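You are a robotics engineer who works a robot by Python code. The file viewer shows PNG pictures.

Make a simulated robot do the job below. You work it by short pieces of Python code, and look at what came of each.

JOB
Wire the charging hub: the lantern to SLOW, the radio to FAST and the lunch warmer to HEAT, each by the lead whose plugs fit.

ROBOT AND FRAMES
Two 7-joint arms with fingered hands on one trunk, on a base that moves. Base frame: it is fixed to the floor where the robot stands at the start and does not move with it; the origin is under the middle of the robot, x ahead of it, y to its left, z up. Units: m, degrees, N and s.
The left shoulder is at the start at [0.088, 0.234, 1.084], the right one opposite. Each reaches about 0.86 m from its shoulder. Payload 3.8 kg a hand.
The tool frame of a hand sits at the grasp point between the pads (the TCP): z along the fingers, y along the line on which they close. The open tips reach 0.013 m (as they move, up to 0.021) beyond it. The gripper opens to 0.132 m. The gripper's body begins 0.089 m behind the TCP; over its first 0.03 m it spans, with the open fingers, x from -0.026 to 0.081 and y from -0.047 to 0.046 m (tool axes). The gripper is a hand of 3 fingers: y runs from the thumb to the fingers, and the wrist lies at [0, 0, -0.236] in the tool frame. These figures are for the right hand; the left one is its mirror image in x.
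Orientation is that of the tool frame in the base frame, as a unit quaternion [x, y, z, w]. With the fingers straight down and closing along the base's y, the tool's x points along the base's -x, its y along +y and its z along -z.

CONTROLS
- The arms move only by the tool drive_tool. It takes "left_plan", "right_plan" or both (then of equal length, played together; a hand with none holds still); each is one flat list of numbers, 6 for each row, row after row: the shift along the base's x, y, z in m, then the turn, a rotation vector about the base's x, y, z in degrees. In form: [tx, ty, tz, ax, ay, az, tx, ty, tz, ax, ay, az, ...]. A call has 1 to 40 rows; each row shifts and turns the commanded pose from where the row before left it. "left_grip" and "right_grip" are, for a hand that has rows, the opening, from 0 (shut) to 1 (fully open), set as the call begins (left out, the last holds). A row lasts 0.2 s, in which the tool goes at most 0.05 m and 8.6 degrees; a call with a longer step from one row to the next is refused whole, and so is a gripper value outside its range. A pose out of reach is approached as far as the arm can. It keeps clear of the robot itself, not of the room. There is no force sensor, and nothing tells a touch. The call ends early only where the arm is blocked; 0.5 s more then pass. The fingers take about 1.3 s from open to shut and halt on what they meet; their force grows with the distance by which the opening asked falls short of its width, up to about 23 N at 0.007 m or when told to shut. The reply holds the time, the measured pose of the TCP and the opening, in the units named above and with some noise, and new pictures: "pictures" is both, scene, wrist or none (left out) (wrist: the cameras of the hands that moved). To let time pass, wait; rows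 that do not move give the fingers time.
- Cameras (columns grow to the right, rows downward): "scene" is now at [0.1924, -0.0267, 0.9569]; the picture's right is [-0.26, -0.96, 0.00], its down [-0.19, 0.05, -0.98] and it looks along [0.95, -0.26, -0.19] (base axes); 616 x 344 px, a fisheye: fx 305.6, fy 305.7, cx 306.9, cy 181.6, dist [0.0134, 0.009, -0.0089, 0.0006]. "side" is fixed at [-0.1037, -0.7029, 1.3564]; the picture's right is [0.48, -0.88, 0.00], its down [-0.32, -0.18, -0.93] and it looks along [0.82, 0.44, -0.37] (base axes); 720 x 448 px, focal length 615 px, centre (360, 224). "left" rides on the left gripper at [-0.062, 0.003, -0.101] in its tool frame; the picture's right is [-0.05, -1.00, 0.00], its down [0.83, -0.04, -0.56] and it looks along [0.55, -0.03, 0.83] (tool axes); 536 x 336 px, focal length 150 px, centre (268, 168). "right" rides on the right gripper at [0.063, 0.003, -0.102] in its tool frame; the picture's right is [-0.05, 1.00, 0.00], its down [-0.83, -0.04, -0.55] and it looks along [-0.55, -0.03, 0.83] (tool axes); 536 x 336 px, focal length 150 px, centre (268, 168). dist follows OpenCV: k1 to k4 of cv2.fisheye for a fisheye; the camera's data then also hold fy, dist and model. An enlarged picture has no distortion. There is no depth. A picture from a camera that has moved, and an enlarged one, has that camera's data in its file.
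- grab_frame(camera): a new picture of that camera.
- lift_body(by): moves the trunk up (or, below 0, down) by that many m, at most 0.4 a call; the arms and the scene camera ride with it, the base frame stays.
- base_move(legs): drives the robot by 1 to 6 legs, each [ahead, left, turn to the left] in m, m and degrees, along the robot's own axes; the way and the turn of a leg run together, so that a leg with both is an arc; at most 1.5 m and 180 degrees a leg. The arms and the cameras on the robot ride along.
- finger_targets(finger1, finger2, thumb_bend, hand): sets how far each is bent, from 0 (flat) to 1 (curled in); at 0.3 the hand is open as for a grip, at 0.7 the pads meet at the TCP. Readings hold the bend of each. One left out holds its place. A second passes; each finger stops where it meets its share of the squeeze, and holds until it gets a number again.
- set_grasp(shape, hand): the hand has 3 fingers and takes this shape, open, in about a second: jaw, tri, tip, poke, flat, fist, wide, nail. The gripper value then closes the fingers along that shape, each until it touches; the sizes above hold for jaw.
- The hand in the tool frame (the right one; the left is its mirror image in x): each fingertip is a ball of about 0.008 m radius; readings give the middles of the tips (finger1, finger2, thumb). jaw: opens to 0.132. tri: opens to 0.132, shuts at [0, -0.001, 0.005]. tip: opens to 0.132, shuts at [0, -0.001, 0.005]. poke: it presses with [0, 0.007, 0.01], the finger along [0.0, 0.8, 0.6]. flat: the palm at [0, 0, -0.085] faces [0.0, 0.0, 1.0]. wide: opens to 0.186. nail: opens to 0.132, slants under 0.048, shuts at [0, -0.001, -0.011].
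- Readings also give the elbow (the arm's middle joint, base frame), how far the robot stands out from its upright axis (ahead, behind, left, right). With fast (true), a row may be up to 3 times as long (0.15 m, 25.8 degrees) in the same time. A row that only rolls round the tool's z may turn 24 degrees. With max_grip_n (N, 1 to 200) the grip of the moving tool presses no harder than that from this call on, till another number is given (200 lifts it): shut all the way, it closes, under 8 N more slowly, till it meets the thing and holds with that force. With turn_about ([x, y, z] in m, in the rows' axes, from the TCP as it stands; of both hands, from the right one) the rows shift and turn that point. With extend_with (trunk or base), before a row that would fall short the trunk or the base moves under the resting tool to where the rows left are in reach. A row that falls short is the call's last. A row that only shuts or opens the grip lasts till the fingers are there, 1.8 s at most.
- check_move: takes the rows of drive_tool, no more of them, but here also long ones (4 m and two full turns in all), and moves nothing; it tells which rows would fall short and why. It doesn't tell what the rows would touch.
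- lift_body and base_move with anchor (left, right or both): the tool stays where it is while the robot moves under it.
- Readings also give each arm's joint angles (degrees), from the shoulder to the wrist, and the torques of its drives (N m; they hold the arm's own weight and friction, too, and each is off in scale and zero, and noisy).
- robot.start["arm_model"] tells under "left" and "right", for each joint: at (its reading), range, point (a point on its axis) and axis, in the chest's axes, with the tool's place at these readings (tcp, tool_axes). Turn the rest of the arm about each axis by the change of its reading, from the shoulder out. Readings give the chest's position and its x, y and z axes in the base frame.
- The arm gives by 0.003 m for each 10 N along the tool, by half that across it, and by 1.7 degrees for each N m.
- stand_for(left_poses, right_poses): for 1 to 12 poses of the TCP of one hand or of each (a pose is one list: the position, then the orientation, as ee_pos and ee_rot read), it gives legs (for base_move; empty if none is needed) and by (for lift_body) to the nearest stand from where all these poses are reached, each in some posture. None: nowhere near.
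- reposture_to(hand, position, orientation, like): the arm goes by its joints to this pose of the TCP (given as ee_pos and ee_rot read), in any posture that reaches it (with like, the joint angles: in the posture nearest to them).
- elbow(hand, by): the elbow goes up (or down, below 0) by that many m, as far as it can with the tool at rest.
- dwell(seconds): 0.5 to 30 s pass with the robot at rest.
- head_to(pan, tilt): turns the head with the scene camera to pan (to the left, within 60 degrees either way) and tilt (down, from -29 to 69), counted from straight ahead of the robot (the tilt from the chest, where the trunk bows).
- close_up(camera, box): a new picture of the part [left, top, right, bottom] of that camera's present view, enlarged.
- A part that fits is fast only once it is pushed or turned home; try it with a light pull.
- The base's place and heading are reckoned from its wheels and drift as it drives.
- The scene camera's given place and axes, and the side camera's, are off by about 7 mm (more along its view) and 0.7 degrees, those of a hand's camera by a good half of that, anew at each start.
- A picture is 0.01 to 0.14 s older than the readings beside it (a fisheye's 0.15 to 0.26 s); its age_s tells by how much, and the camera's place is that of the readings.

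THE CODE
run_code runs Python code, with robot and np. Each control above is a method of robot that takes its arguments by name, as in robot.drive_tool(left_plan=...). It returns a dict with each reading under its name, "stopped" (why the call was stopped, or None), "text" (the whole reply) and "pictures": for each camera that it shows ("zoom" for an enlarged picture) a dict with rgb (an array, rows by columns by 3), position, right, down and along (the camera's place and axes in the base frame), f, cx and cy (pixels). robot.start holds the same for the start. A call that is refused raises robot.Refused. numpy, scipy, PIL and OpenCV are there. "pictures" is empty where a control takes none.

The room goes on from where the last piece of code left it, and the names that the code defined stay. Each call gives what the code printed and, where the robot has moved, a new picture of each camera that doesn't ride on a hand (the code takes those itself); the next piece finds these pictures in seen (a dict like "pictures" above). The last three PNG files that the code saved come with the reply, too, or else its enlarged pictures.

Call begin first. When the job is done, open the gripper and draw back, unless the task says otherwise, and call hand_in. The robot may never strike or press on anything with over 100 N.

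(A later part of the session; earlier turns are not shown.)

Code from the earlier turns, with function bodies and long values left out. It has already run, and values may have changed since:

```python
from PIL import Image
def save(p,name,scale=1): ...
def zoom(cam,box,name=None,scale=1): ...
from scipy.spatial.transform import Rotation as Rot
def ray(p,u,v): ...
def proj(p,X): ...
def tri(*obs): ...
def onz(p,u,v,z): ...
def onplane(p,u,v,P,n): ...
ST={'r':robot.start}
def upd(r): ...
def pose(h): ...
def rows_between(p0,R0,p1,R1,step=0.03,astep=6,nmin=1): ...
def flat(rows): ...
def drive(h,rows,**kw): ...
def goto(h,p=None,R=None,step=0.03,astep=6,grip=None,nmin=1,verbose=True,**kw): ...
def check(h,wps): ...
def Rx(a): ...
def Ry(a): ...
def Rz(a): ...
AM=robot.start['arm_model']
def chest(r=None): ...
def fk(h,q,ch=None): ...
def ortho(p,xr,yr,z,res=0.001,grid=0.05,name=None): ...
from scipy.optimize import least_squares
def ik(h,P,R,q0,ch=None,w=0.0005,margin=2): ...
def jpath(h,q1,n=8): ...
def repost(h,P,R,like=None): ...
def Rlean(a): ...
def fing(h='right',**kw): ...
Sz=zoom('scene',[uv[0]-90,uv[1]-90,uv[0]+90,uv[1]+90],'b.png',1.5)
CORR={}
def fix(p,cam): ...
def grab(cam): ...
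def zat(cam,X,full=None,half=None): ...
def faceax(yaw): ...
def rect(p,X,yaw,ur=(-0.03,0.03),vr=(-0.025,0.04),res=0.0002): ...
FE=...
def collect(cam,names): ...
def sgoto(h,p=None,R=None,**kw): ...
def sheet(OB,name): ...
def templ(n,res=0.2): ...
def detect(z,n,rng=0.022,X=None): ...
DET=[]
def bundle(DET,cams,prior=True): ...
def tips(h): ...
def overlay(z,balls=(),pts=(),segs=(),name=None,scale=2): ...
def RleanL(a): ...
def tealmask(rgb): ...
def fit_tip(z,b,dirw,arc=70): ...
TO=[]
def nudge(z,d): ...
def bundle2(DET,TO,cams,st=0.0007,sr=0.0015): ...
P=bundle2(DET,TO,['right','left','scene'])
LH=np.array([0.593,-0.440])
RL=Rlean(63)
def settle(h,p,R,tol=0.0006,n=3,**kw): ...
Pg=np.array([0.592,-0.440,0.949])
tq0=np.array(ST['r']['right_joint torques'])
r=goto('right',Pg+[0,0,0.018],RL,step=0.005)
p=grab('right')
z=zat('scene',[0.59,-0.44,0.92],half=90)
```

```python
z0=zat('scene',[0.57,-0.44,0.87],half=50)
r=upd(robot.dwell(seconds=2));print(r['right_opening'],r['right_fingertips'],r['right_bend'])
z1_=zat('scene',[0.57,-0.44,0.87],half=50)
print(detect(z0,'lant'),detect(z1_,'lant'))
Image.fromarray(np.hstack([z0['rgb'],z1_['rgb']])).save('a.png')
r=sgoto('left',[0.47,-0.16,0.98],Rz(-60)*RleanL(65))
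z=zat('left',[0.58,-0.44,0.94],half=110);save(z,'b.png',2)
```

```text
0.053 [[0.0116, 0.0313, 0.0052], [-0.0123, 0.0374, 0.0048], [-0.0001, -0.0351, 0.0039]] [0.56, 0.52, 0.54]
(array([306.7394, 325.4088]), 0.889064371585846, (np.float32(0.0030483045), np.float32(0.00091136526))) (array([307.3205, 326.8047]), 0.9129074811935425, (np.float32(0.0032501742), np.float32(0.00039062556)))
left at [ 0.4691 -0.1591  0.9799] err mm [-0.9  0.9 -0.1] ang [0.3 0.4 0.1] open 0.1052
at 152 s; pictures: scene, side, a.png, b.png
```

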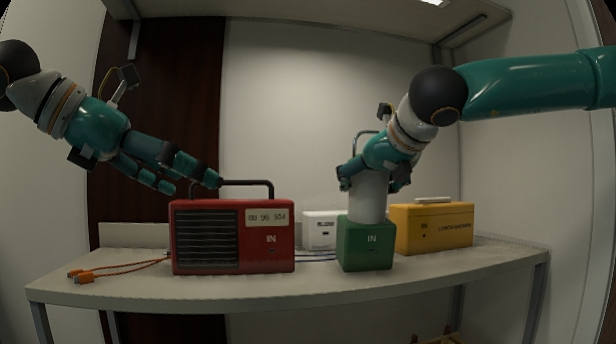

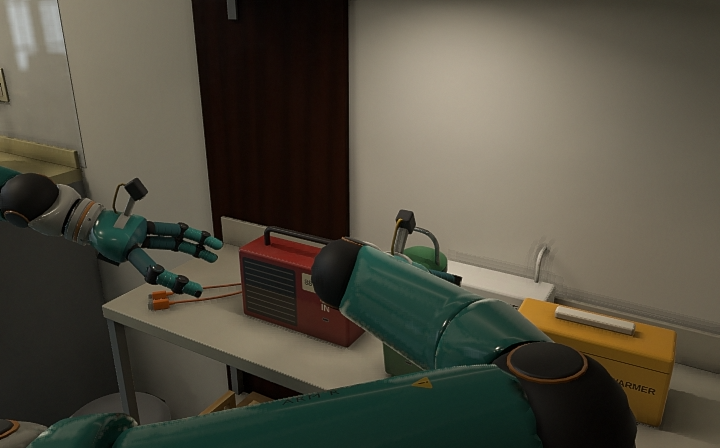

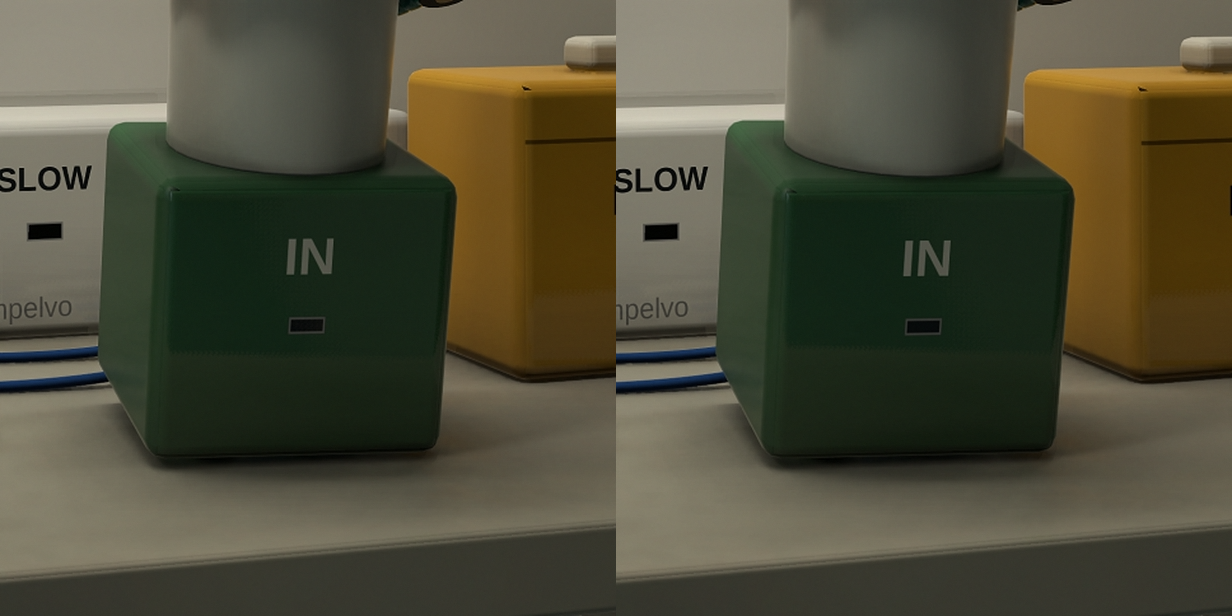

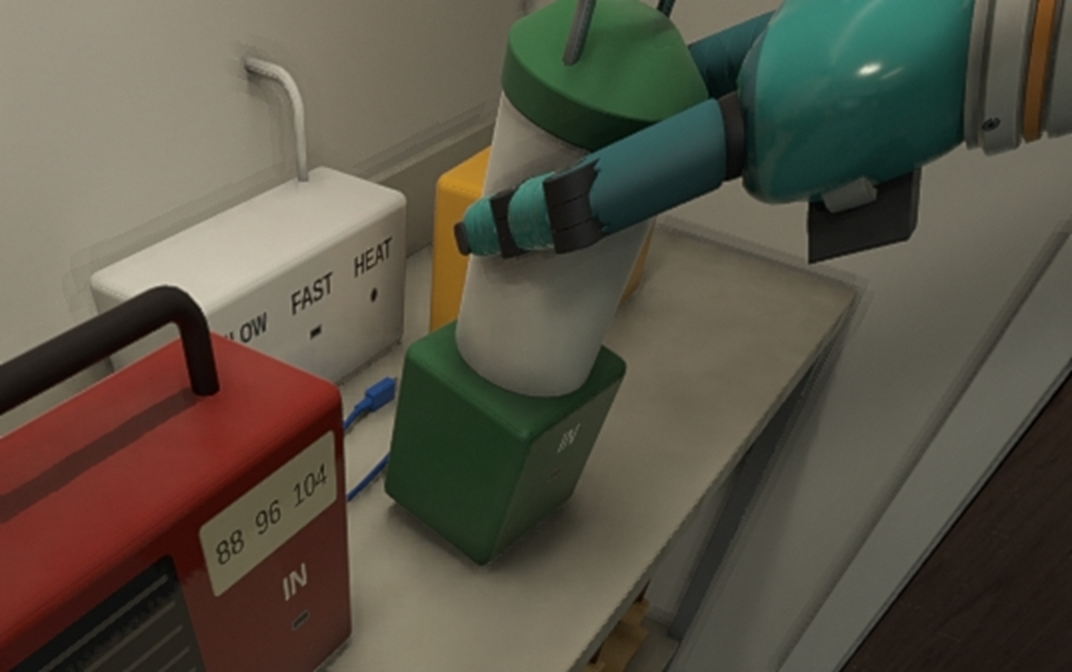

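```python
n=np.array([np.sin(np.radians(8)),np.cos(np.radians(8)),0]);P0=np.array([0.599,-0.397,0.86])
c=[onplane(z,u/2,v/2,P0,n) for u,v in [(482,565),(385,493),(530,433),(405,348)]]
for x in c: print(x)
print(np.degrees(np.arctan2((c[1]-c[0])[2],np.linalg.norm((c[1]-c[0])[:2]))),np.degrees(np.arctan2((c[2]-c[0])[0],(c[2]-c[0])[2])))
print(tri((z,482/2,565/2),(z1_,158,457)),tri((z,385/2,493/2),(z1_,101,366)))
print('radio bottom',tri((z,350/2,642/2),(fix(Sz,'scene'),148/1.5,790/1.5)))
```

```text
[ 0.5664 -0.3924  0.8294]
[ 0.6345 -0.402   0.8392]
[ 0.552  -0.3904  0.9082]
[ 0.6232 -0.4004  0.9179]
8.083834192216992 -10.358131677758339
(array([ 0.569 , -0.398 ,  0.8241]), array([0.0003, 0.0003])) (array([ 0.6375, -0.406 ,  0.8347]), array([0.0009, 0.0009]))
radio bottom (array([ 0.5984, -0.3158,  0.8201]), array([0.0015, 0.0015]))
at 152 s; pictures: none, as the robot has not moved
```

```python
ZT=0.821
RL2=Rlean(54)
print(check('right',[([0.585,-0.44,0.978],RL2),([0.562,-0.47,0.978],RL2),([0.558,-0.76,0.978],Rz(-6)*RL2)]))
r=sgoto('right',[0.585,-0.44,0.978],RL2,step=0.005,astep=2)
z=zat('left',[0.58,-0.44,0.90],half=110);save(z,'a.png',1.5)
r=sgoto('right',[0.562,-0.47,0.978],RL2,step=0.01);print(r['right_opening'])
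r=sgoto('right',[0.558,-0.62,0.978],Rz(-3)*RL2,step=0.015);print(r['right_opening'],r['right_elbow'],r['right_joint angles'])
z=zat('left',[0.55,-0.62,0.90],half=80);save(z,'b.png',1.5)
z=zat('scene',[0.55,-0.62,0.88],half=70);save(z,'c.png',1.2)
```

```text
every row is in reach
right fingertips at the last pose, as now bent (base frame): [[0.564, -0.793, 0.982], [0.55, -0.799, 0.963], [0.564, -0.727, 0.974]]
right at [ 0.5845 -0.4421  0.9772] err mm [-0.5 -2.1 -0.8] ang [ 0.6 -0.4  0.1] open 0.0386
right at [ 0.5611 -0.4622  0.9849] err mm [-0.9  7.8  6.9] ang [ 0.9 -0.   0.1] open 0.0403
0.0403
right at [ 0.561  -0.6189  0.9851] err mm [3.  1.1 7.1] ang [ 3.8 -1.2 -1.3] open 0.0465
0.0465 [0.0887, -0.7196, 1.1558] [94.3, 104.5, -70.5, 107.6, -117.1, 37.1, -34.7]
at 157 s; pictures: scene, side, a.png, b.png, c.png
```

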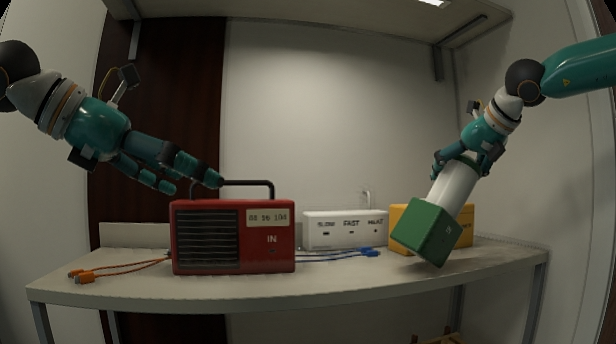

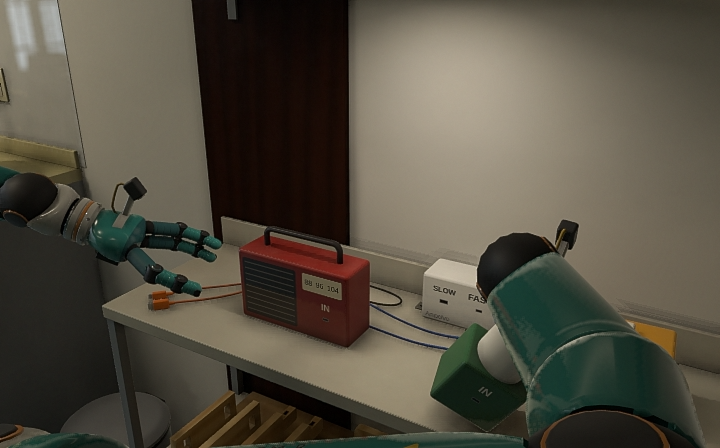

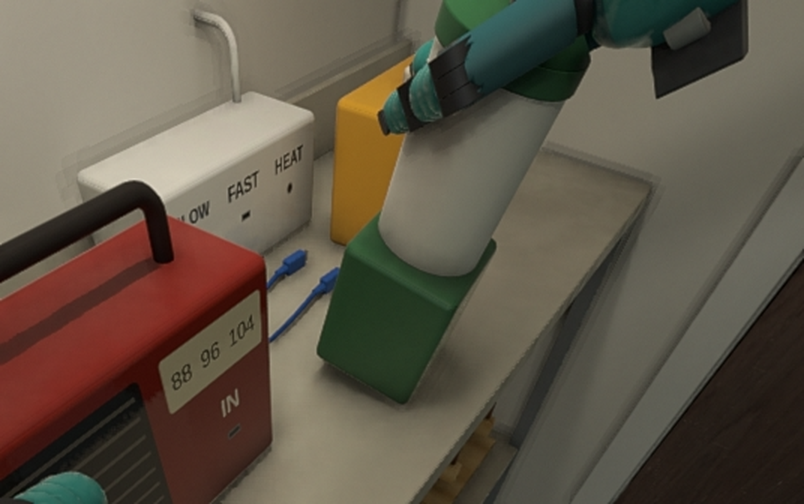

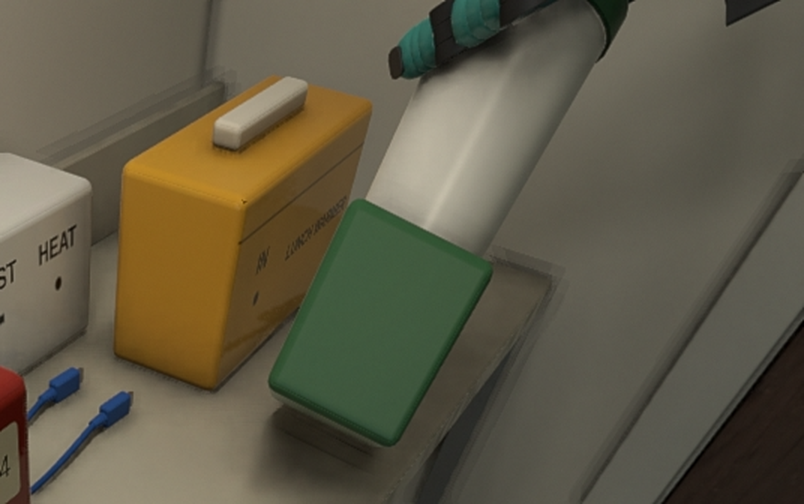

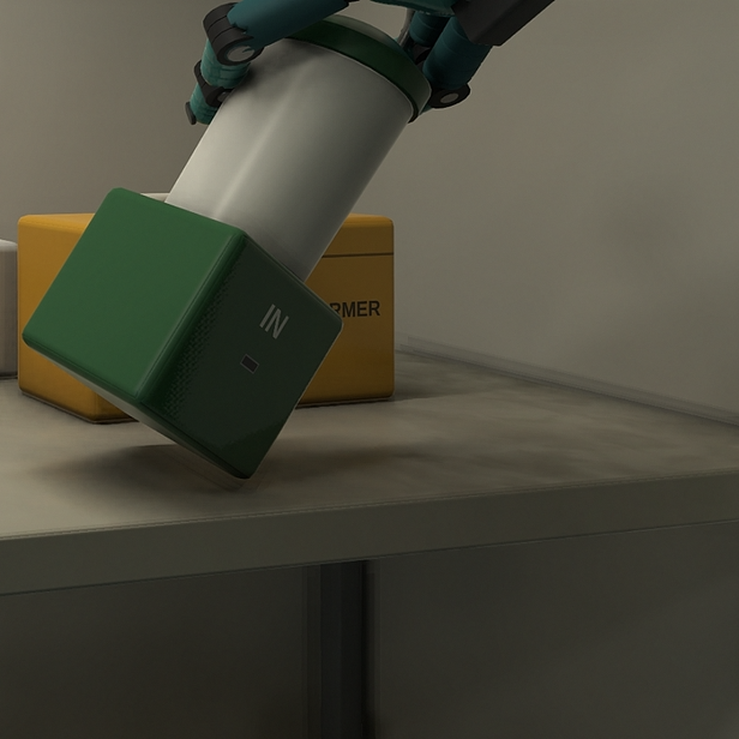

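```python
print(ST['r']['text'])
zl=zat('left',[0.55,-0.62,0.90],half=80);save(zl,'b.png',1.5)
zs=zat('scene',[0.55,-0.62,0.88],half=70);save(zs,'c.png',1.2)
pr=grab('right');overlay(pr,tips('right'),name='a.png')
sc=dict(A=(113,188),B=(243,232),C=(142,403),D=(22,336));lf=dict(A=(355,200),B=(493,265),C=(392,446),D=(268,387))
C3={k:tri((zs,sc[k][0]/1.2,sc[k][1]/1.2),(zl,lf[k][0]/1.5,lf[k][1]/1.5)) for k in sc}
for k in C3: print(k,C3[k])
A,B,C,D=[C3[k][0] for k in 'ABCD']
up=(A-D+B-C);up/=np.linalg.norm(up);back=(A-B+D-C);back/=np.linalg.norm(back);print('up',up,'back',back,up@back,np.linalg.norm(A-D),np.linalg.norm(A-B))
F=onz(zs,243/1.2,478/1.2,ZT+0.002);print('F',F,np.linalg.norm(F-C),(F-C)/np.linalg.norm(F-C),np.cross(back,up))
```

```text
time: 157.3
left_ee_pos: [0.4686, -0.1587, 0.9799]
left_ee_rot: [0.419, 0.734, -0.268, 0.463]
left_opening: 0.1052
left_shape: jaw
left_bend: [0.38, 0.38, 0.38]
left_fingertips: [[-0.0118, 0.0613, 0.0046], [0.0121, 0.0612, 0.0049], [0.0001, -0.0628, 0.0035]]
left_joint angles: [111.0, 77.4, -84.1, 121.6, -114.6, 16.2, -57.4]
left_joint torques: [13.52, 2.24, 5.39, -0.86, -0.11, -0.68, -0.15]
left_elbow: [0.2266, 0.2868, 1.1361]
right_ee_pos: [0.561, -0.6189, 0.9851]
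right_ee_rot: [0.885, -0.049, 0.462, -0.013]
right_opening: 0.0465
right_shape: jaw
right_bend: [0.63, 0.65, 0.52]
right_fingertips: [[0.0117, 0.0213, 0.0012], [-0.0123, 0.0181, 0.0026], [-0.0007, -0.0383, 0.0038]]
right_joint angles: [94.3, 104.5, -70.5, 107.6, -117.1, 37.1, -34.7]
right_joint torques: [-0.57, 10.28, -1.77, -3.04, -1.81, 4.11, -2.43]
right_elbow: [0.0887, -0.7196, 1.1558]
right joints allow a turn about the tool's z of: [210.0, -130.0]
trunk travel left (down, up): [-0.379, 0.103]
robot x, y, heading: [-0.0793, -0.1818, -0.1]
stands out: [0.662, 0.28, 0.54, 0.611]
chest position: [-0.0397, -0.1801, 1.0783]
chest axes: [[0.8962, -0.0026, -0.4437], [0.0023, 1.0, -0.0012], [0.4437, 0.0, 0.8962]]
head pan, tilt: [-15.0, 0.0]
A (array([ 0.5567, -0.5211,  0.9492]), array([0.0001, 0.0001]))
B (array([ 0.489 , -0.5344,  0.9355]), array([0.0008, 0.0008]))
C (array([ 0.495 , -0.4914,  0.8674]), array([0., 0.]))
D (array([ 0.5626, -0.4776,  0.882 ]), array([0.0007, 0.0007]))
up [-0.0741 -0.5374  0.84  ] back [0.9603 0.1927 0.2015] -0.0054544215829362384 0.08028345248754021 0.07034979511458533
F [ 0.524  -0.5634  0.823 ] 0.08937044442123344 [ 0.3252 -0.8047 -0.4967] [ 0.2702 -0.8217 -0.5018]
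at 157 s; pictures: b.png, c.png, a.png
```

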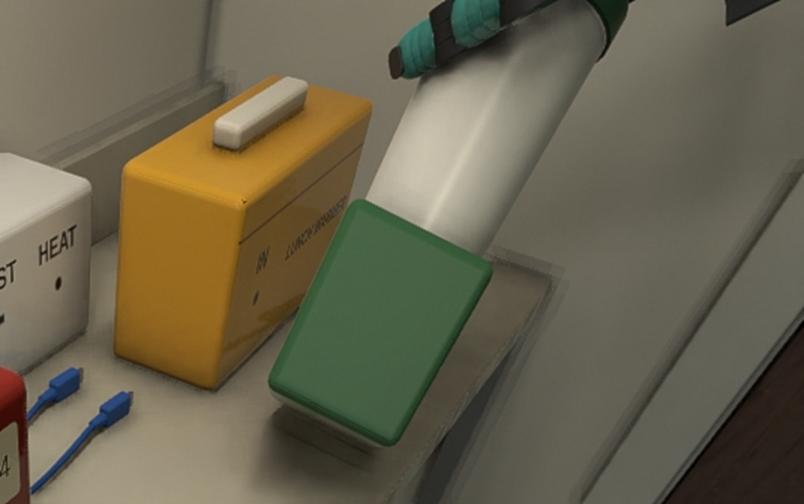

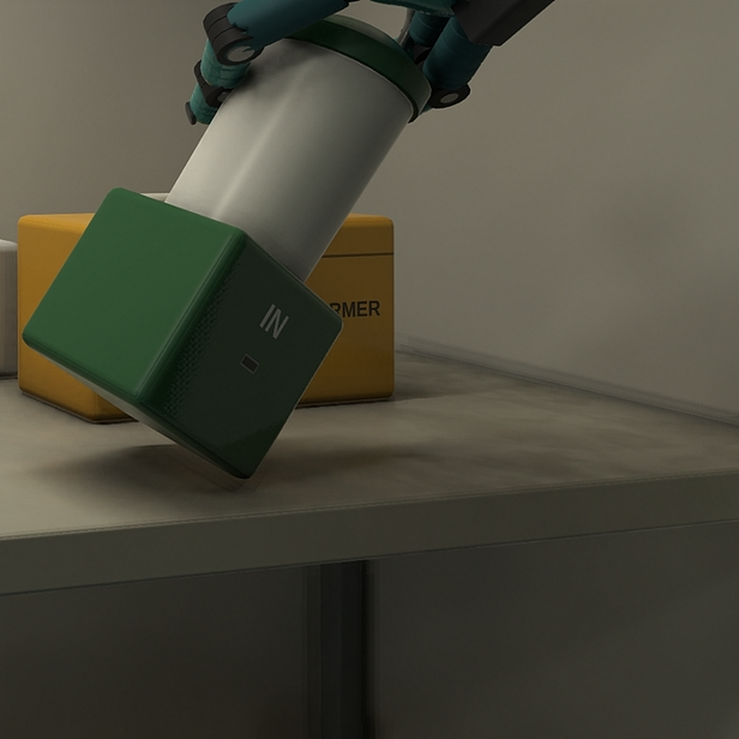

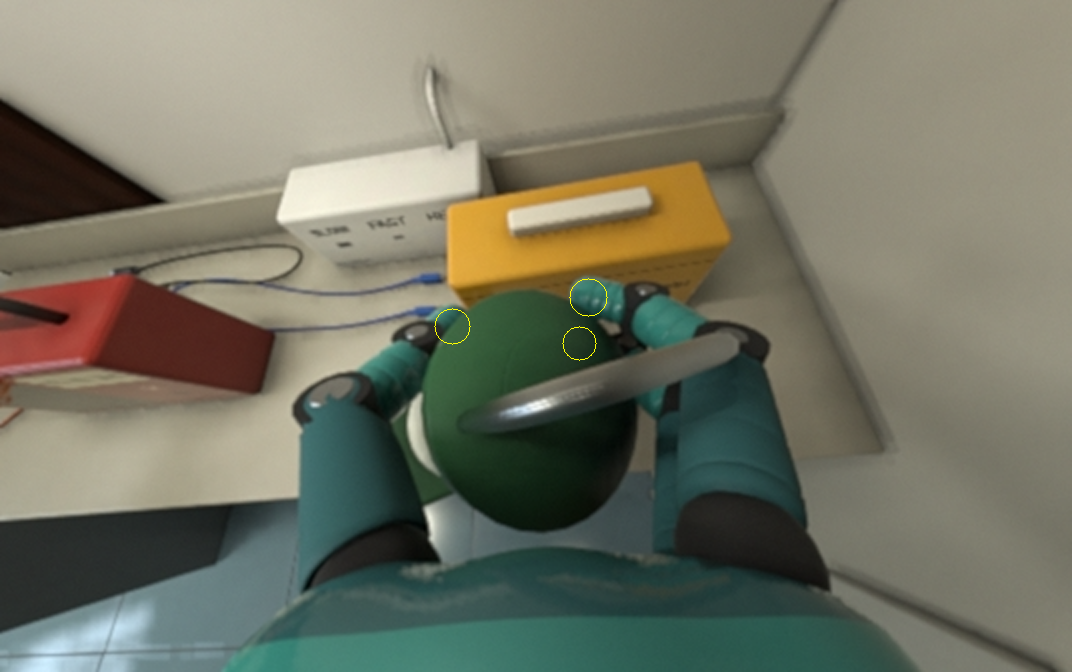

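```python
axis=np.cross(up,[0,0,1.]);ang=np.degrees(np.arcsin(np.linalg.norm(axis)));axis/=np.linalg.norm(axis);print(axis,ang)
pH,RH=pose('right')
def piv(a,lift):
    Q=Rot.from_rotvec(axis*np.radians(a));return F+Q.apply(pH-F)+[0,0,lift],Q*RH
print(check('right',[piv(a,0.004) for a in (5,15,25,ang)]))
for a in (4,12):
    r=sgoto('right',*piv(a,0.006),step=0.005,astep=2);print(r['right_opening'],r['right_joint torques'])
zl=zat('left',[0.55,-0.56,0.91],half=80);save(zl,'b.png',1.5)
zs=zat('scene',[0.55,-0.56,0.90],half=80);save(zs,'c.png',1.2)
```

```text
[-0.9906  0.1366  0.    ] 32.855787850186985
every row is in reach
right fingertips at the last pose, as now bent (base frame): [[0.58, -0.545, 0.994], [0.565, -0.553, 0.976], [0.575, -0.502, 0.952]]
right at [ 0.5618 -0.6093  0.9891] err mm [-0.7617 -1.722  -5.0906] ang [-1.3  0.6 -0.3] open 0.046
0.046 [4.34, 10.43, 1.66, -3.25, -1.64, 2.95, -1.75]
right at [ 0.5653 -0.5881  0.9914] err mm [-0.4544 -3.668  -6.5464] ang [-2.6  1.   0.7] open 0.0421
0.0421 [11.81, 8.29, 6.71, -2.93, -1.27, 0.76, -0.5]
at 160 s; pictures: scene, side, b.png, c.png
```

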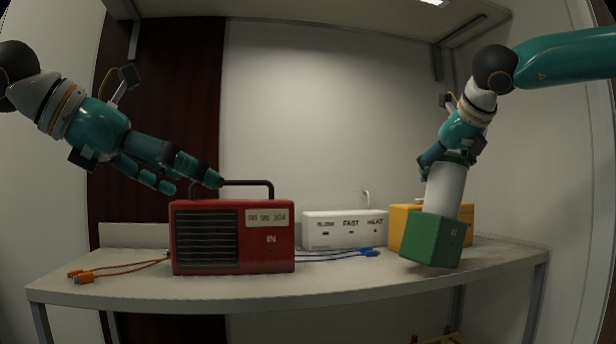

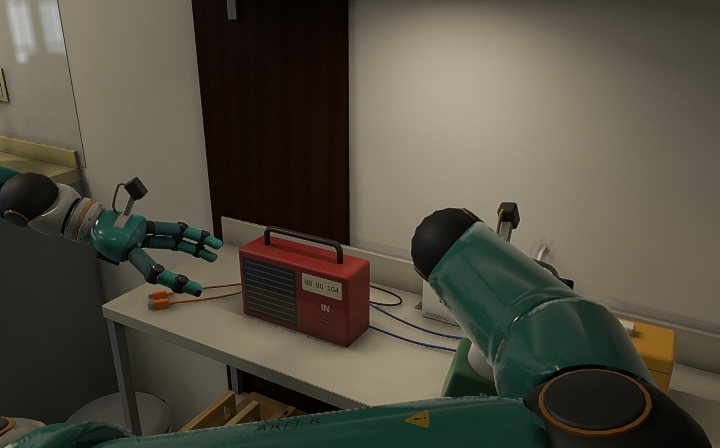

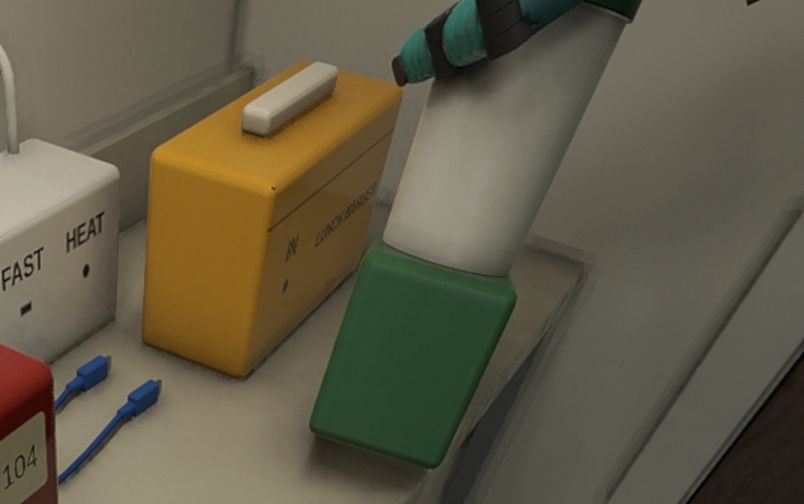

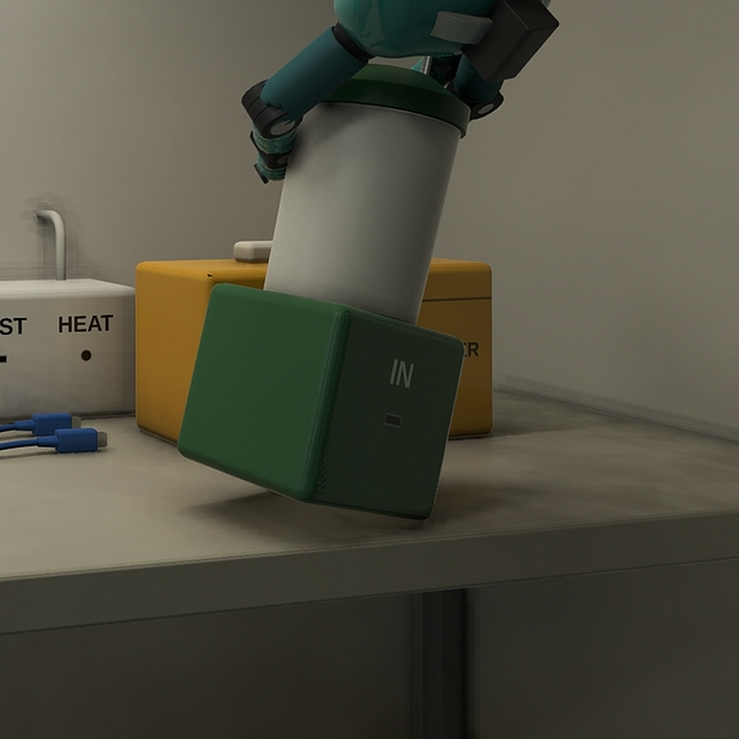

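```python
def lpose(zs,zl,sc,lf,ss=1.2,sl=1.5):
    C3={k:tri((zs,sc[k][0]/ss,sc[k][1]/ss),(zl,lf[k][0]/sl,lf[k][1]/sl)) for k in sc}
    for k in C3: print(k,C3[k])
    A,B,C,D=[C3[k][0] for k in 'ABCD']
    up=(A-D+B-C);up/=np.linalg.norm(up);back=(A-B+D-C);back/=np.linalg.norm(back);rt=np.cross(back,up)
    cb=(C+D)/2+0.045*rt
    print('up',up,'back',back,'bottom centre',cb,'right corners',C+0.09*rt,D+0.09*rt);return up,back,cb
up,back,cb=lpose(zs,zl,dict(A=(213,285),B=(345,306),C=(305,501),D=(178,450)),dict(A=(372,250),B=(516,287),C=(436,469),D=(309,431)))
print('table front edge',onz(zs,100/1.2,568/1.2,ZT),onz(zs,600/1.2,525/1.2,ZT))
print(pose('right')[0],ST['r']['right_fingertips'])
```

```text
A (array([ 0.5522, -0.5108,  0.9266]), array([0.0004, 0.0004]))
B (array([ 0.4858, -0.529 ,  0.9232]), array([0.0001, 0.0001]))
C (array([ 0.4838, -0.5071,  0.8431]), array([0.0006, 0.0006]))
D (array([ 0.5535, -0.4915,  0.8476]), array([0.0013, 0.0013]))
up [ 0.0048 -0.2497  0.9683] back [0.969  0.2406 0.0561] bottom centre [ 0.5298 -0.5416  0.8344] right corners [ 0.506  -0.5916  0.8212] [ 0.5757 -0.576   0.8257]
table front edge [ 0.4934 -0.419   0.821 ] [ 0.4823 -0.6607  0.821 ]
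[ 0.5653 -0.5881  0.9914] [[0.0123, 0.0228, 0.003], [-0.0121, 0.021, 0.0042], [0.0004, -0.0336, 0.004]]
at 160 s; pictures: none, as the robot has not moved
```

```python
axis=np.cross(up,[0,0,1.]);ang=np.degrees(np.arcsin(np.linalg.norm(axis)));axis/=np.linalg.norm(axis);print(axis,ang)
F=np.array([0.506,-0.5916,0.8212]);pH,RH=pose('right')
for a in (6,12):
    P_,R_=piv(a,0.0);r=sgoto('right',P_+[0.002,0,0],R_,step=0.005,astep=2);print(r['right_opening'],r['right_joint torques'])
zl=zat('left',[0.55,-0.56,0.91],half=80);save(zl,'b.png',1.5)
zs=zat('scene',[0.55,-0.56,0.90],half=80);save(zs,'c.png',1.2)
```

```text
[-0.9998 -0.019   0.    ] 14.464011763494264
right at [ 0.5654 -0.5704  0.9906] err mm [-1.5614 -0.0745  0.3801] ang [-0.1 -0.1 -0.2] open 0.0422
0.0422 [12.32, 8.08, 6.99, -2.34, -1.42, 0.81, -0.29]
right at [ 0.5653 -0.5564  0.9875] err mm [-1.327  -3.6284  0.312 ] ang [-0.2  0.1 -0. ] open 0.0363
0.0363 [10.6, 6.35, 5.17, -1.13, -0.57, 0.28, -0.32]
at 163 s; pictures: scene, side, b.png, c.png
```

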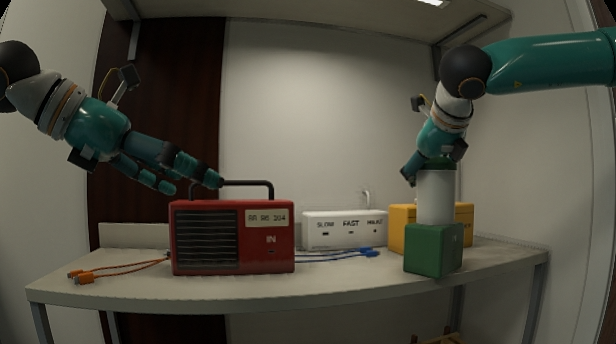

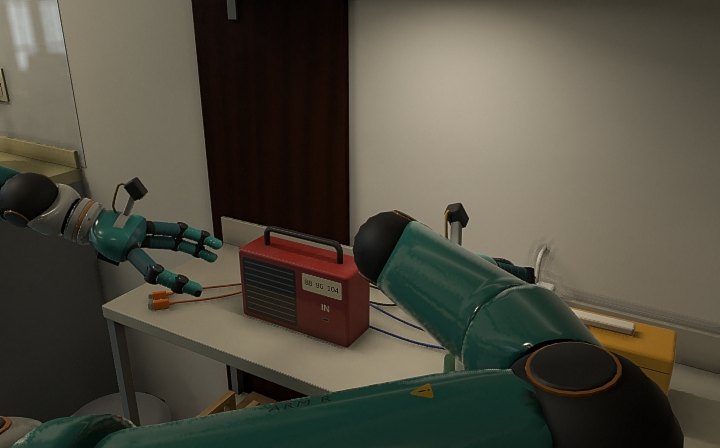

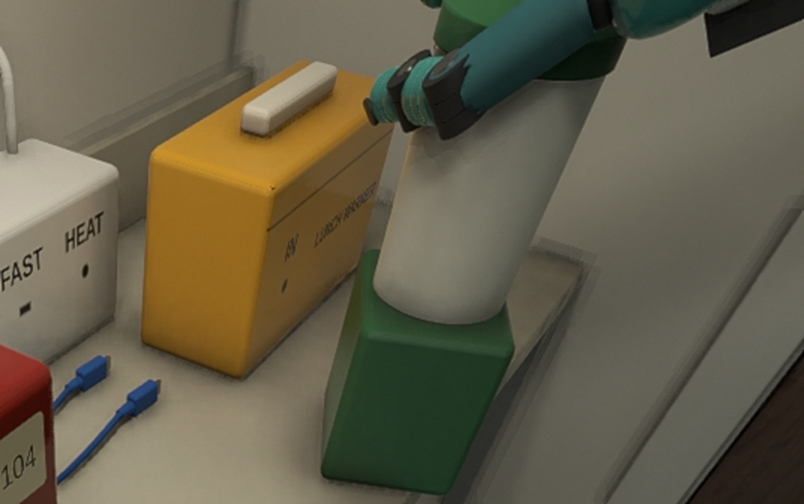

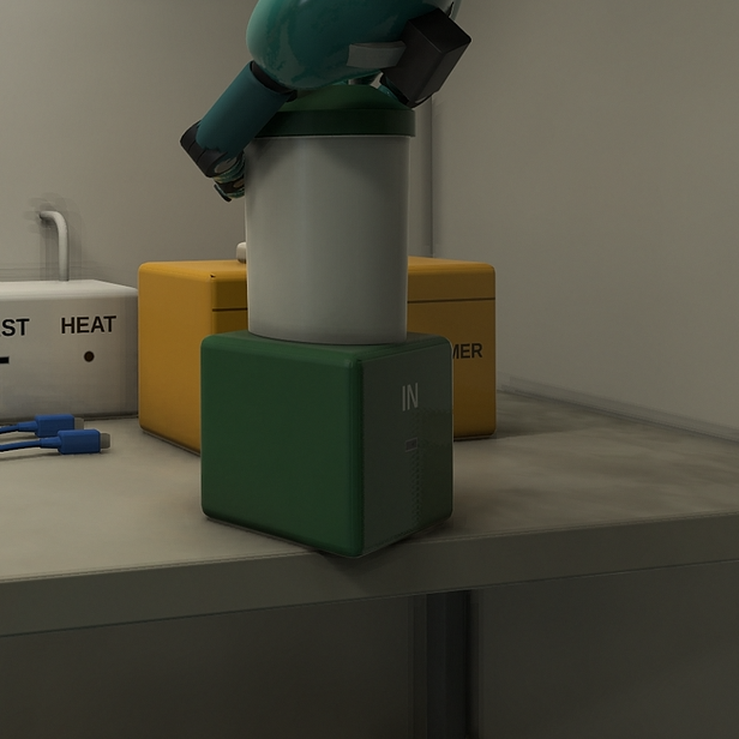

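```python
for g in (0.45,0.6,0.8,1.0):
    r=drive('right',[[0]*6]*2,right_grip=g);print(r['right_opening'],r['right_ee_pos'],r['right_joint torques'])
zl=zat('left',[0.53,-0.55,0.94],half=110);save(zl,'b.png',1.5)
pr=grab('right');overlay(pr,tips('right'),name='a.png')
```

```text
0.0599 [0.567, -0.5559, 0.9833] [12.55, 5.11, 6.29, -0.89, -0.64, -0.06, 0.06]
0.0766 [0.5671, -0.5557, 0.9835] [11.94, 5.56, 6.27, -0.88, -0.65, -0.07, 0.08]
0.1052 [0.5671, -0.5558, 0.9834] [12.1, 5.49, 6.25, -0.9, -0.65, -0.05, 0.07]
0.1311 [0.5671, -0.5558, 0.9834] [11.96, 5.44, 6.25, -0.89, -0.65, -0.07, 0.07]
at 167 s; pictures: scene, side, b.png, a.png
```

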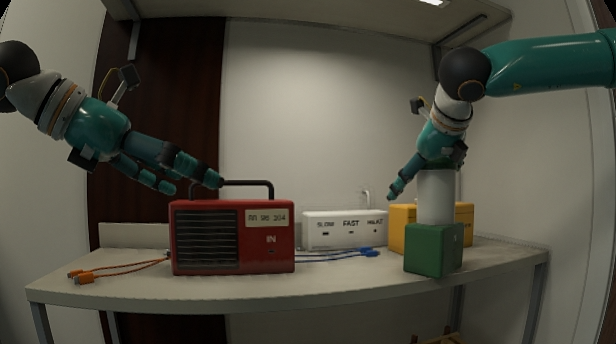

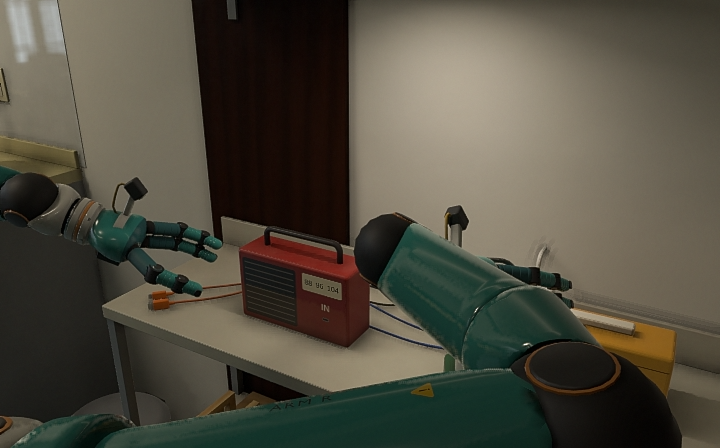

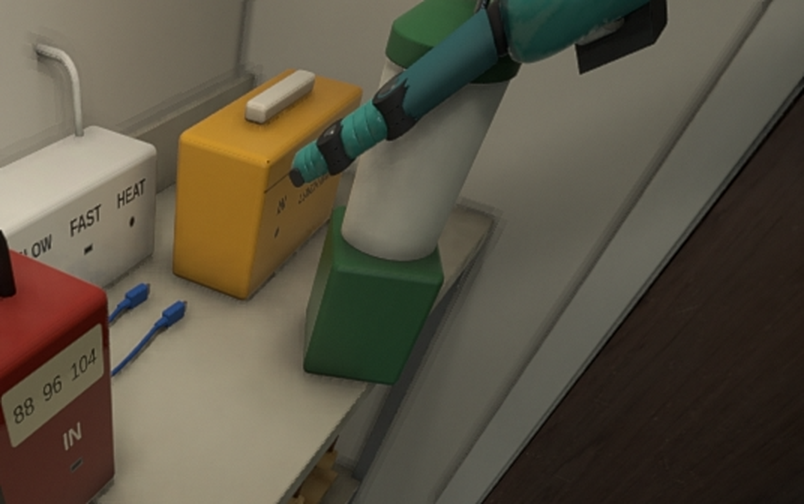

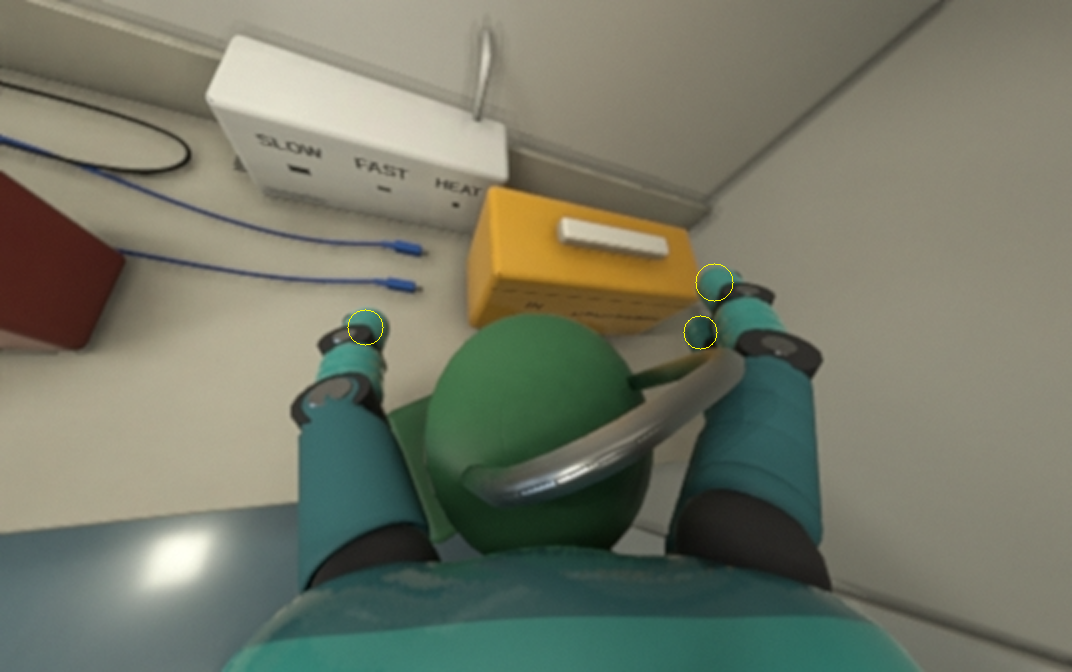

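```python
p,R=pose('right')
r=sgoto('right',p+R.apply([0,0,-0.06]),R,step=0.01)
r=sgoto('right',p+R.apply([0,0,-0.06])+[-0.09,0.0,0.015],R,step=0.02)
r=sgoto('right',[0.42,-0.58,1.0],Rz(15)*Rlean(58))
print(r['right_joint angles'],r['right_elbow'])
zr=zat('right',[0.53,-0.55,0.86],half=80);save(zr,'a.png',1.5)
zl=zat('left',[0.53,-0.55,0.87],half=60);save(zl,'b.png',1.5)
zs=zat('scene',[0.53,-0.55,0.87],half=55);save(zs,'c.png',1.2)
```

```text
right at [ 0.5191 -0.5382  1.0163] err mm [-0.5251  0.7281  0.3197] ang [0. 0. 0.] open 0.1311
right at [ 0.4279 -0.5391  1.0312] err mm [-1.7251 -0.1719  0.2197] ang [-0.  -0.3  0.1] open 0.1311
right at [ 0.4207 -0.5802  0.9991] err mm [ 0.7 -0.2 -0.9] ang [-0.2 -0.1  0. ] open 0.1311
[99.8, 130.8, -82.6, 131.1, -95.9, 17.8, -66.7] [-0.053, -0.7148, 1.1976]
at 172 s; pictures: scene, side, a.png, b.png, c.png
```

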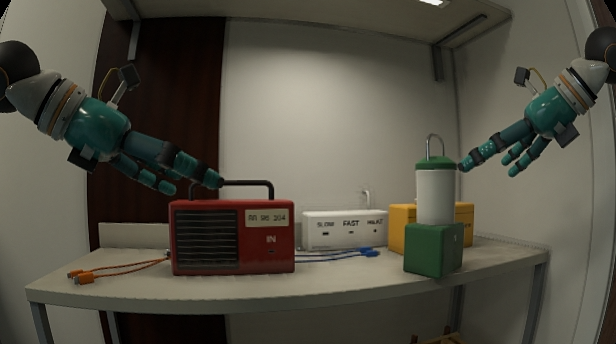

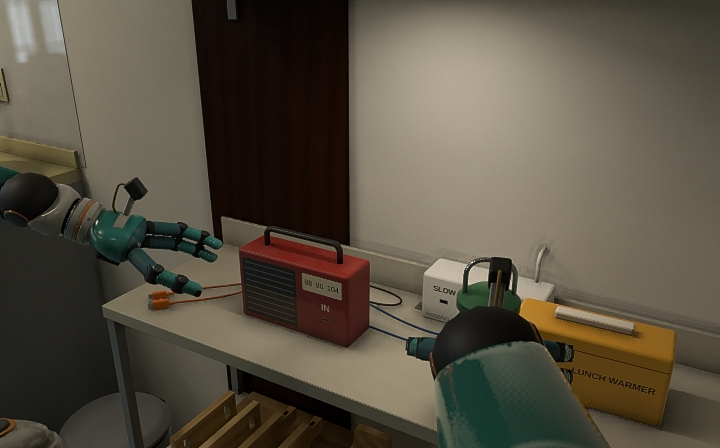

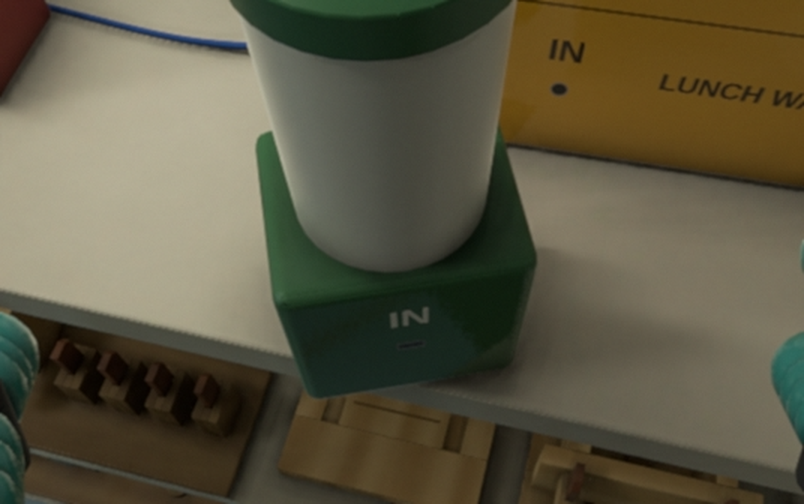

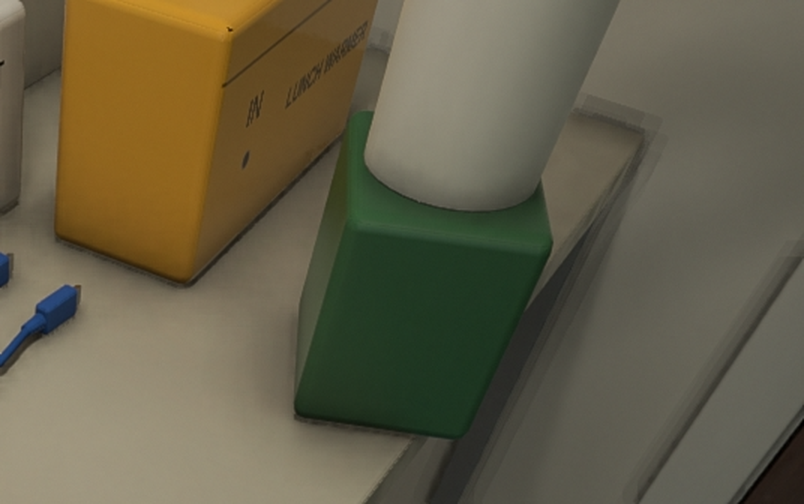

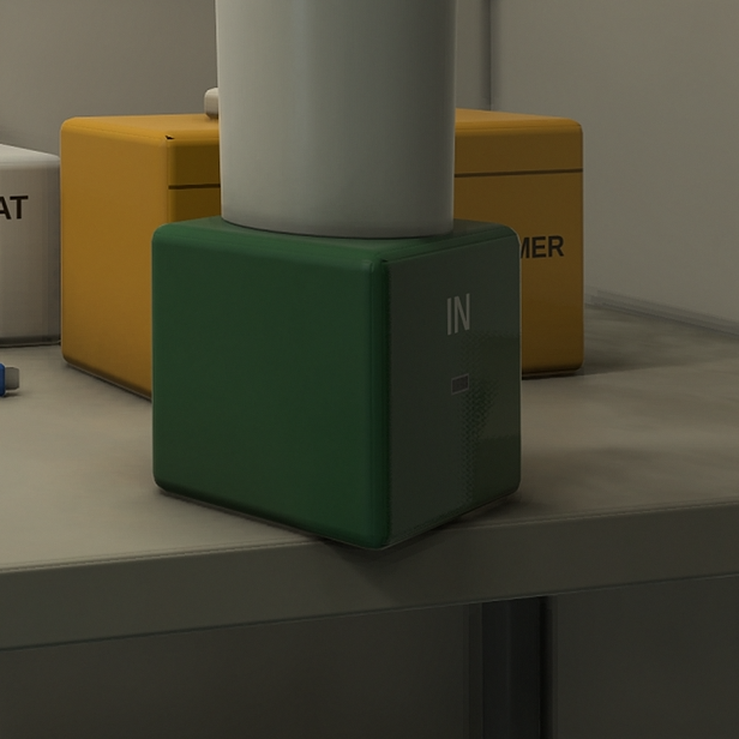

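```python
FL=tri((zr,312/1.5,398/1.5),(zl,458/1.5,438/1.5),(zs,382/1.2,549/1.2));FR=tri((zr,513/1.5,364/1.5),(zs,519/1.2,489/1.2));BL=tri((zl,296/1.5,416/1.5),(zs,156/1.2,486/1.2))
print(FL,FR,BL)
sk=tri((zr,412/1.5,345/1.5),(zs,460/1.2,385/1.2));print('socket',sk)
d=BL[0]-FL[0];print(np.degrees(np.arctan2(d[1],d[0])),np.linalg.norm(d));d2=FL[0]-FR[0];print(np.degrees(np.arctan2(d2[1],d2[0]))-90,np.linalg.norm(d2))
yaw=(np.degrees(np.arctan2(d[1],d[0]))+np.degrees(np.arctan2(d2[1],d2[0]))-90)/2
LC=sk[0]+Rz(yaw).apply([0.036,0,0]);print(LC,yaw)
Rg=Rz(yaw)*Rlean(62)
Pg=np.array([LC[0],LC[1],0.866])+Rz(yaw).apply([-0.012,0,0])
pre=Pg+Rg.apply([0,0,-0.07])
Rend=Rz(-3)*Rlean(62)
wps=[(pre,Rg),(Pg,Rg),(np.array([0.535,-0.60,0.866]),Rz(5)*Rlean(62)),(np.array([0.535,-0.76,0.866]),Rend)]
print(check('right',wps));q0=r['right_joint angles']
for P_,R_ in wps:
    q0,e,ea=ik('right',P_,R_,q0);print(q0.round(),round(e,4),fk('right',q0)[2][3],fk('right',q0)[2][5])
```

```text
(array([ 0.4747, -0.5222,  0.8224]), array([0.0009, 0.0012, 0.0017])) (array([ 0.5076, -0.6019,  0.8231]), array([0.0007, 0.0007])) (array([ 0.5391, -0.4946,  0.8224]), array([0.0009, 0.0009]))
socket (array([ 0.4884, -0.5629,  0.8626]), array([0.0003, 0.0003]))
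23.199420989621714 0.07011969010852392
22.42196078619962 0.08628975710901407
[ 0.5216 -0.5489  0.8626] 22.810690887910667
right hand would fall short: row 2, 3, 4 (row 2: joint 3 at its end (1 is at the shoulder); short by 0.054 m and 0.0 degrees; another posture of the arm reaches the last pose; with extend_with the robot looks for a place from which the rows are in reach)
right fingertips at the last pose, as now bent (base frame): [[0.542, -0.834, 0.875], [0.531, -0.834, 0.854], [0.543, -0.685, 0.865]]
[ 90. 117. -94. 121. -85.  -6. -91.] 0.0 [ 0.0215 -0.7281  1.1747] [ 0.2612 -0.6585  1.0099]
[ 103.  104. -107.  113.  -54.   -9. -121.] 0.0 [ 0.09   -0.724   1.1484] [ 0.3182 -0.6346  0.977 ]
[ 116.  101. -121.  113.  -12.  -24. -151.] 0.0 [ 0.1082 -0.7167  1.1554] [ 0.3271 -0.6183  0.977 ]
[ 100.  105. -109.   92.  -49.   -9. -112.] 0.0 [ 0.0817 -0.7264  1.1471] [ 0.3266 -0.7492  0.977 ]
at 172 s; pictures: scene, side
```

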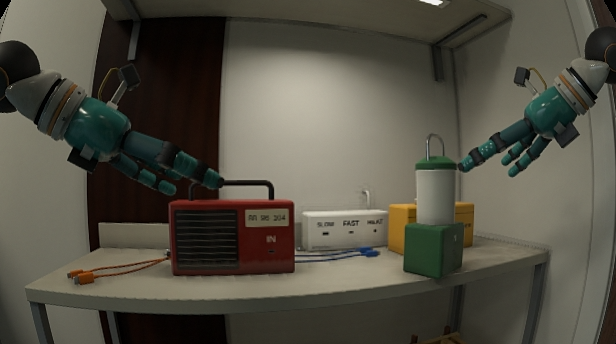

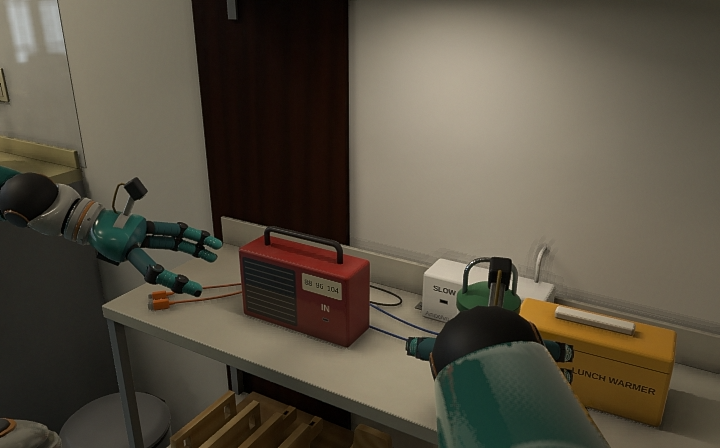

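```python
r=upd(robot.elbow(hand='right',by=-0.2));print(r['right_joint angles'],r['right_elbow'],r['right_ee_pos'])
print(check('right',wps));q0=r['right_joint angles']
for P_,R_ in wps:
    q0,e,ea=ik('right',P_,R_,q0);print(q0.round(),round(e,4),fk('right',q0)[2][3],fk('right',q0)[2][5])
```

```text
[168.7, 140.8, -130.5, 129.8, -103.5, 49.0, -76.7] [-0.0445, -0.729, 1.048] [0.4207, -0.5799, 0.9987]
right hand would fall short: row 2, 3, 4 (row 2: joint 3 at its end (1 is at the shoulder); short by 0.056 m and 0.0 degrees; another posture of the arm reaches the last pose; with extend_with the robot looks for a place from which the rows are in reach)
right fingertips at the last pose, as now bent (base frame): [[0.542, -0.835, 0.875], [0.531, -0.834, 0.854], [0.543, -0.685, 0.865]]
[ 148.  123. -145.  119.  -92.    6.  -93.] 0.0 [-0.0043 -0.7363  1.1236] [ 0.2612 -0.6585  1.0099]
[ 136.  101. -145.  111.  -68.  -14. -105.] 0.0 [ 0.1047 -0.7124  1.1715] [ 0.3182 -0.6346  0.977 ]
[ 136.   97. -145.  112.  -22.  -25. -138.] 0.0 [ 0.1215 -0.705   1.1761] [ 0.3271 -0.6183  0.977 ]
[ 121.  104. -133.   91.  -57.  -11. -103.] 0.0 [ 0.0885 -0.7215  1.1559] [ 0.3266 -0.7492  0.977 ]
at 175 s; pictures: scene, side
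```

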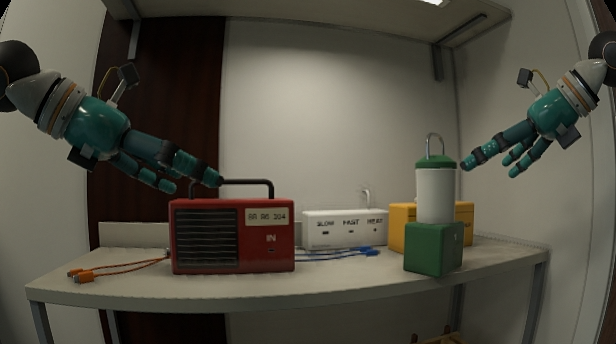

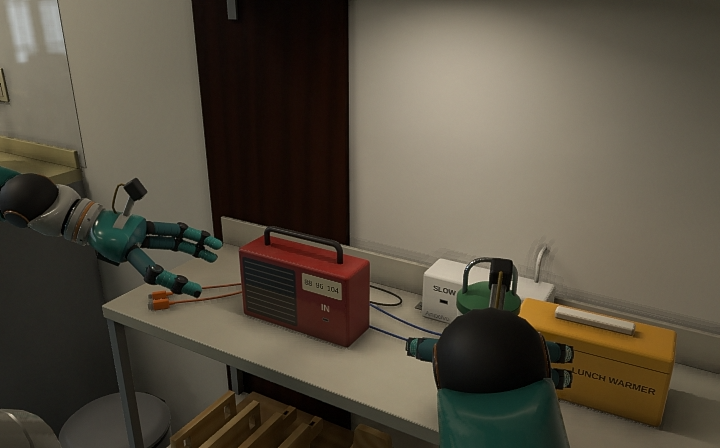

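```python
def ikfix(h,P,R,q0,j,val,ch=None):
    rg=np.array(AM[h]['range']);idx=[i for i in range(7) if i!=j]
    def full(x):
        q=np.zeros(7);q[idx]=x;q[j]=val;return q
    def f(x):
        p,r,_,_=fk(h,full(x),ch);return np.r_[(p-P)*10,(r*R.inv()).as_rotvec()*2]
    s=least_squares(f,np.array(q0,float)[idx],x_scale=30);q=full(s.x)
    return q,np.linalg.norm(s.fun),bool(np.all(q>rg[:,0])&np.all(q<rg[:,1]))
p,R=pose('right');q0=np.array(ST['r']['right_joint angles']);MAN=[]
for v in np.arange(-115,50,15):
    q0,e,ok=ikfix('right',p,R,q0,2,v);MAN.append(q0);print(q0.round(),round(e,4),ok,fk('right',q0)[2][3])
```

```text
[ 143.  133. -115.  131. -100.   35.  -72.] 0.0 True [-0.0544 -0.7319  1.1153]
[ 123.  131. -100.  131.  -98.   27.  -69.] 0.0 True [-0.0547 -0.7265  1.1557]
[103. 131. -85. 131. -96.  19. -67.] 0.0 True [-0.0518 -0.7174  1.1895]
[ 84. 132. -70. 131. -94.  12. -65.] 0.0 True [-0.0455 -0.7033  1.224 ]
[  62.  137.  -55.  130. -101.    1.  -53.] 0.0 True [-0.0314 -0.677   1.2675]
[ 22. 159. -40. 128. -81. -31. -56.] 0.0391 False [ 0.0497 -0.5614  1.3534]
[  29.  147.  -25.  127. -172.    7.   36.] 0.5031 False [ 0.0354 -0.6157  1.3237]
[  34.  126.  -10.  124. -104.   34.  -38.] 0.7743 True [ 0.0433 -0.6867  1.2484]
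[  34.  103.    5.  123. -108.   60.  -49.] 0.8145 True [ 0.0632 -0.7319  1.134 ]
[  31.   80.   20.  127. -116.   75.  -59.] 0.6177 True [ 0.0663 -0.7337  1.0148]
[  24.   66.   35.  128. -113.   77.  -75.] 0.2137 True [ 0.0388 -0.7166  0.9386]
at 175 s; pictures: none, as the robot has not moved
```

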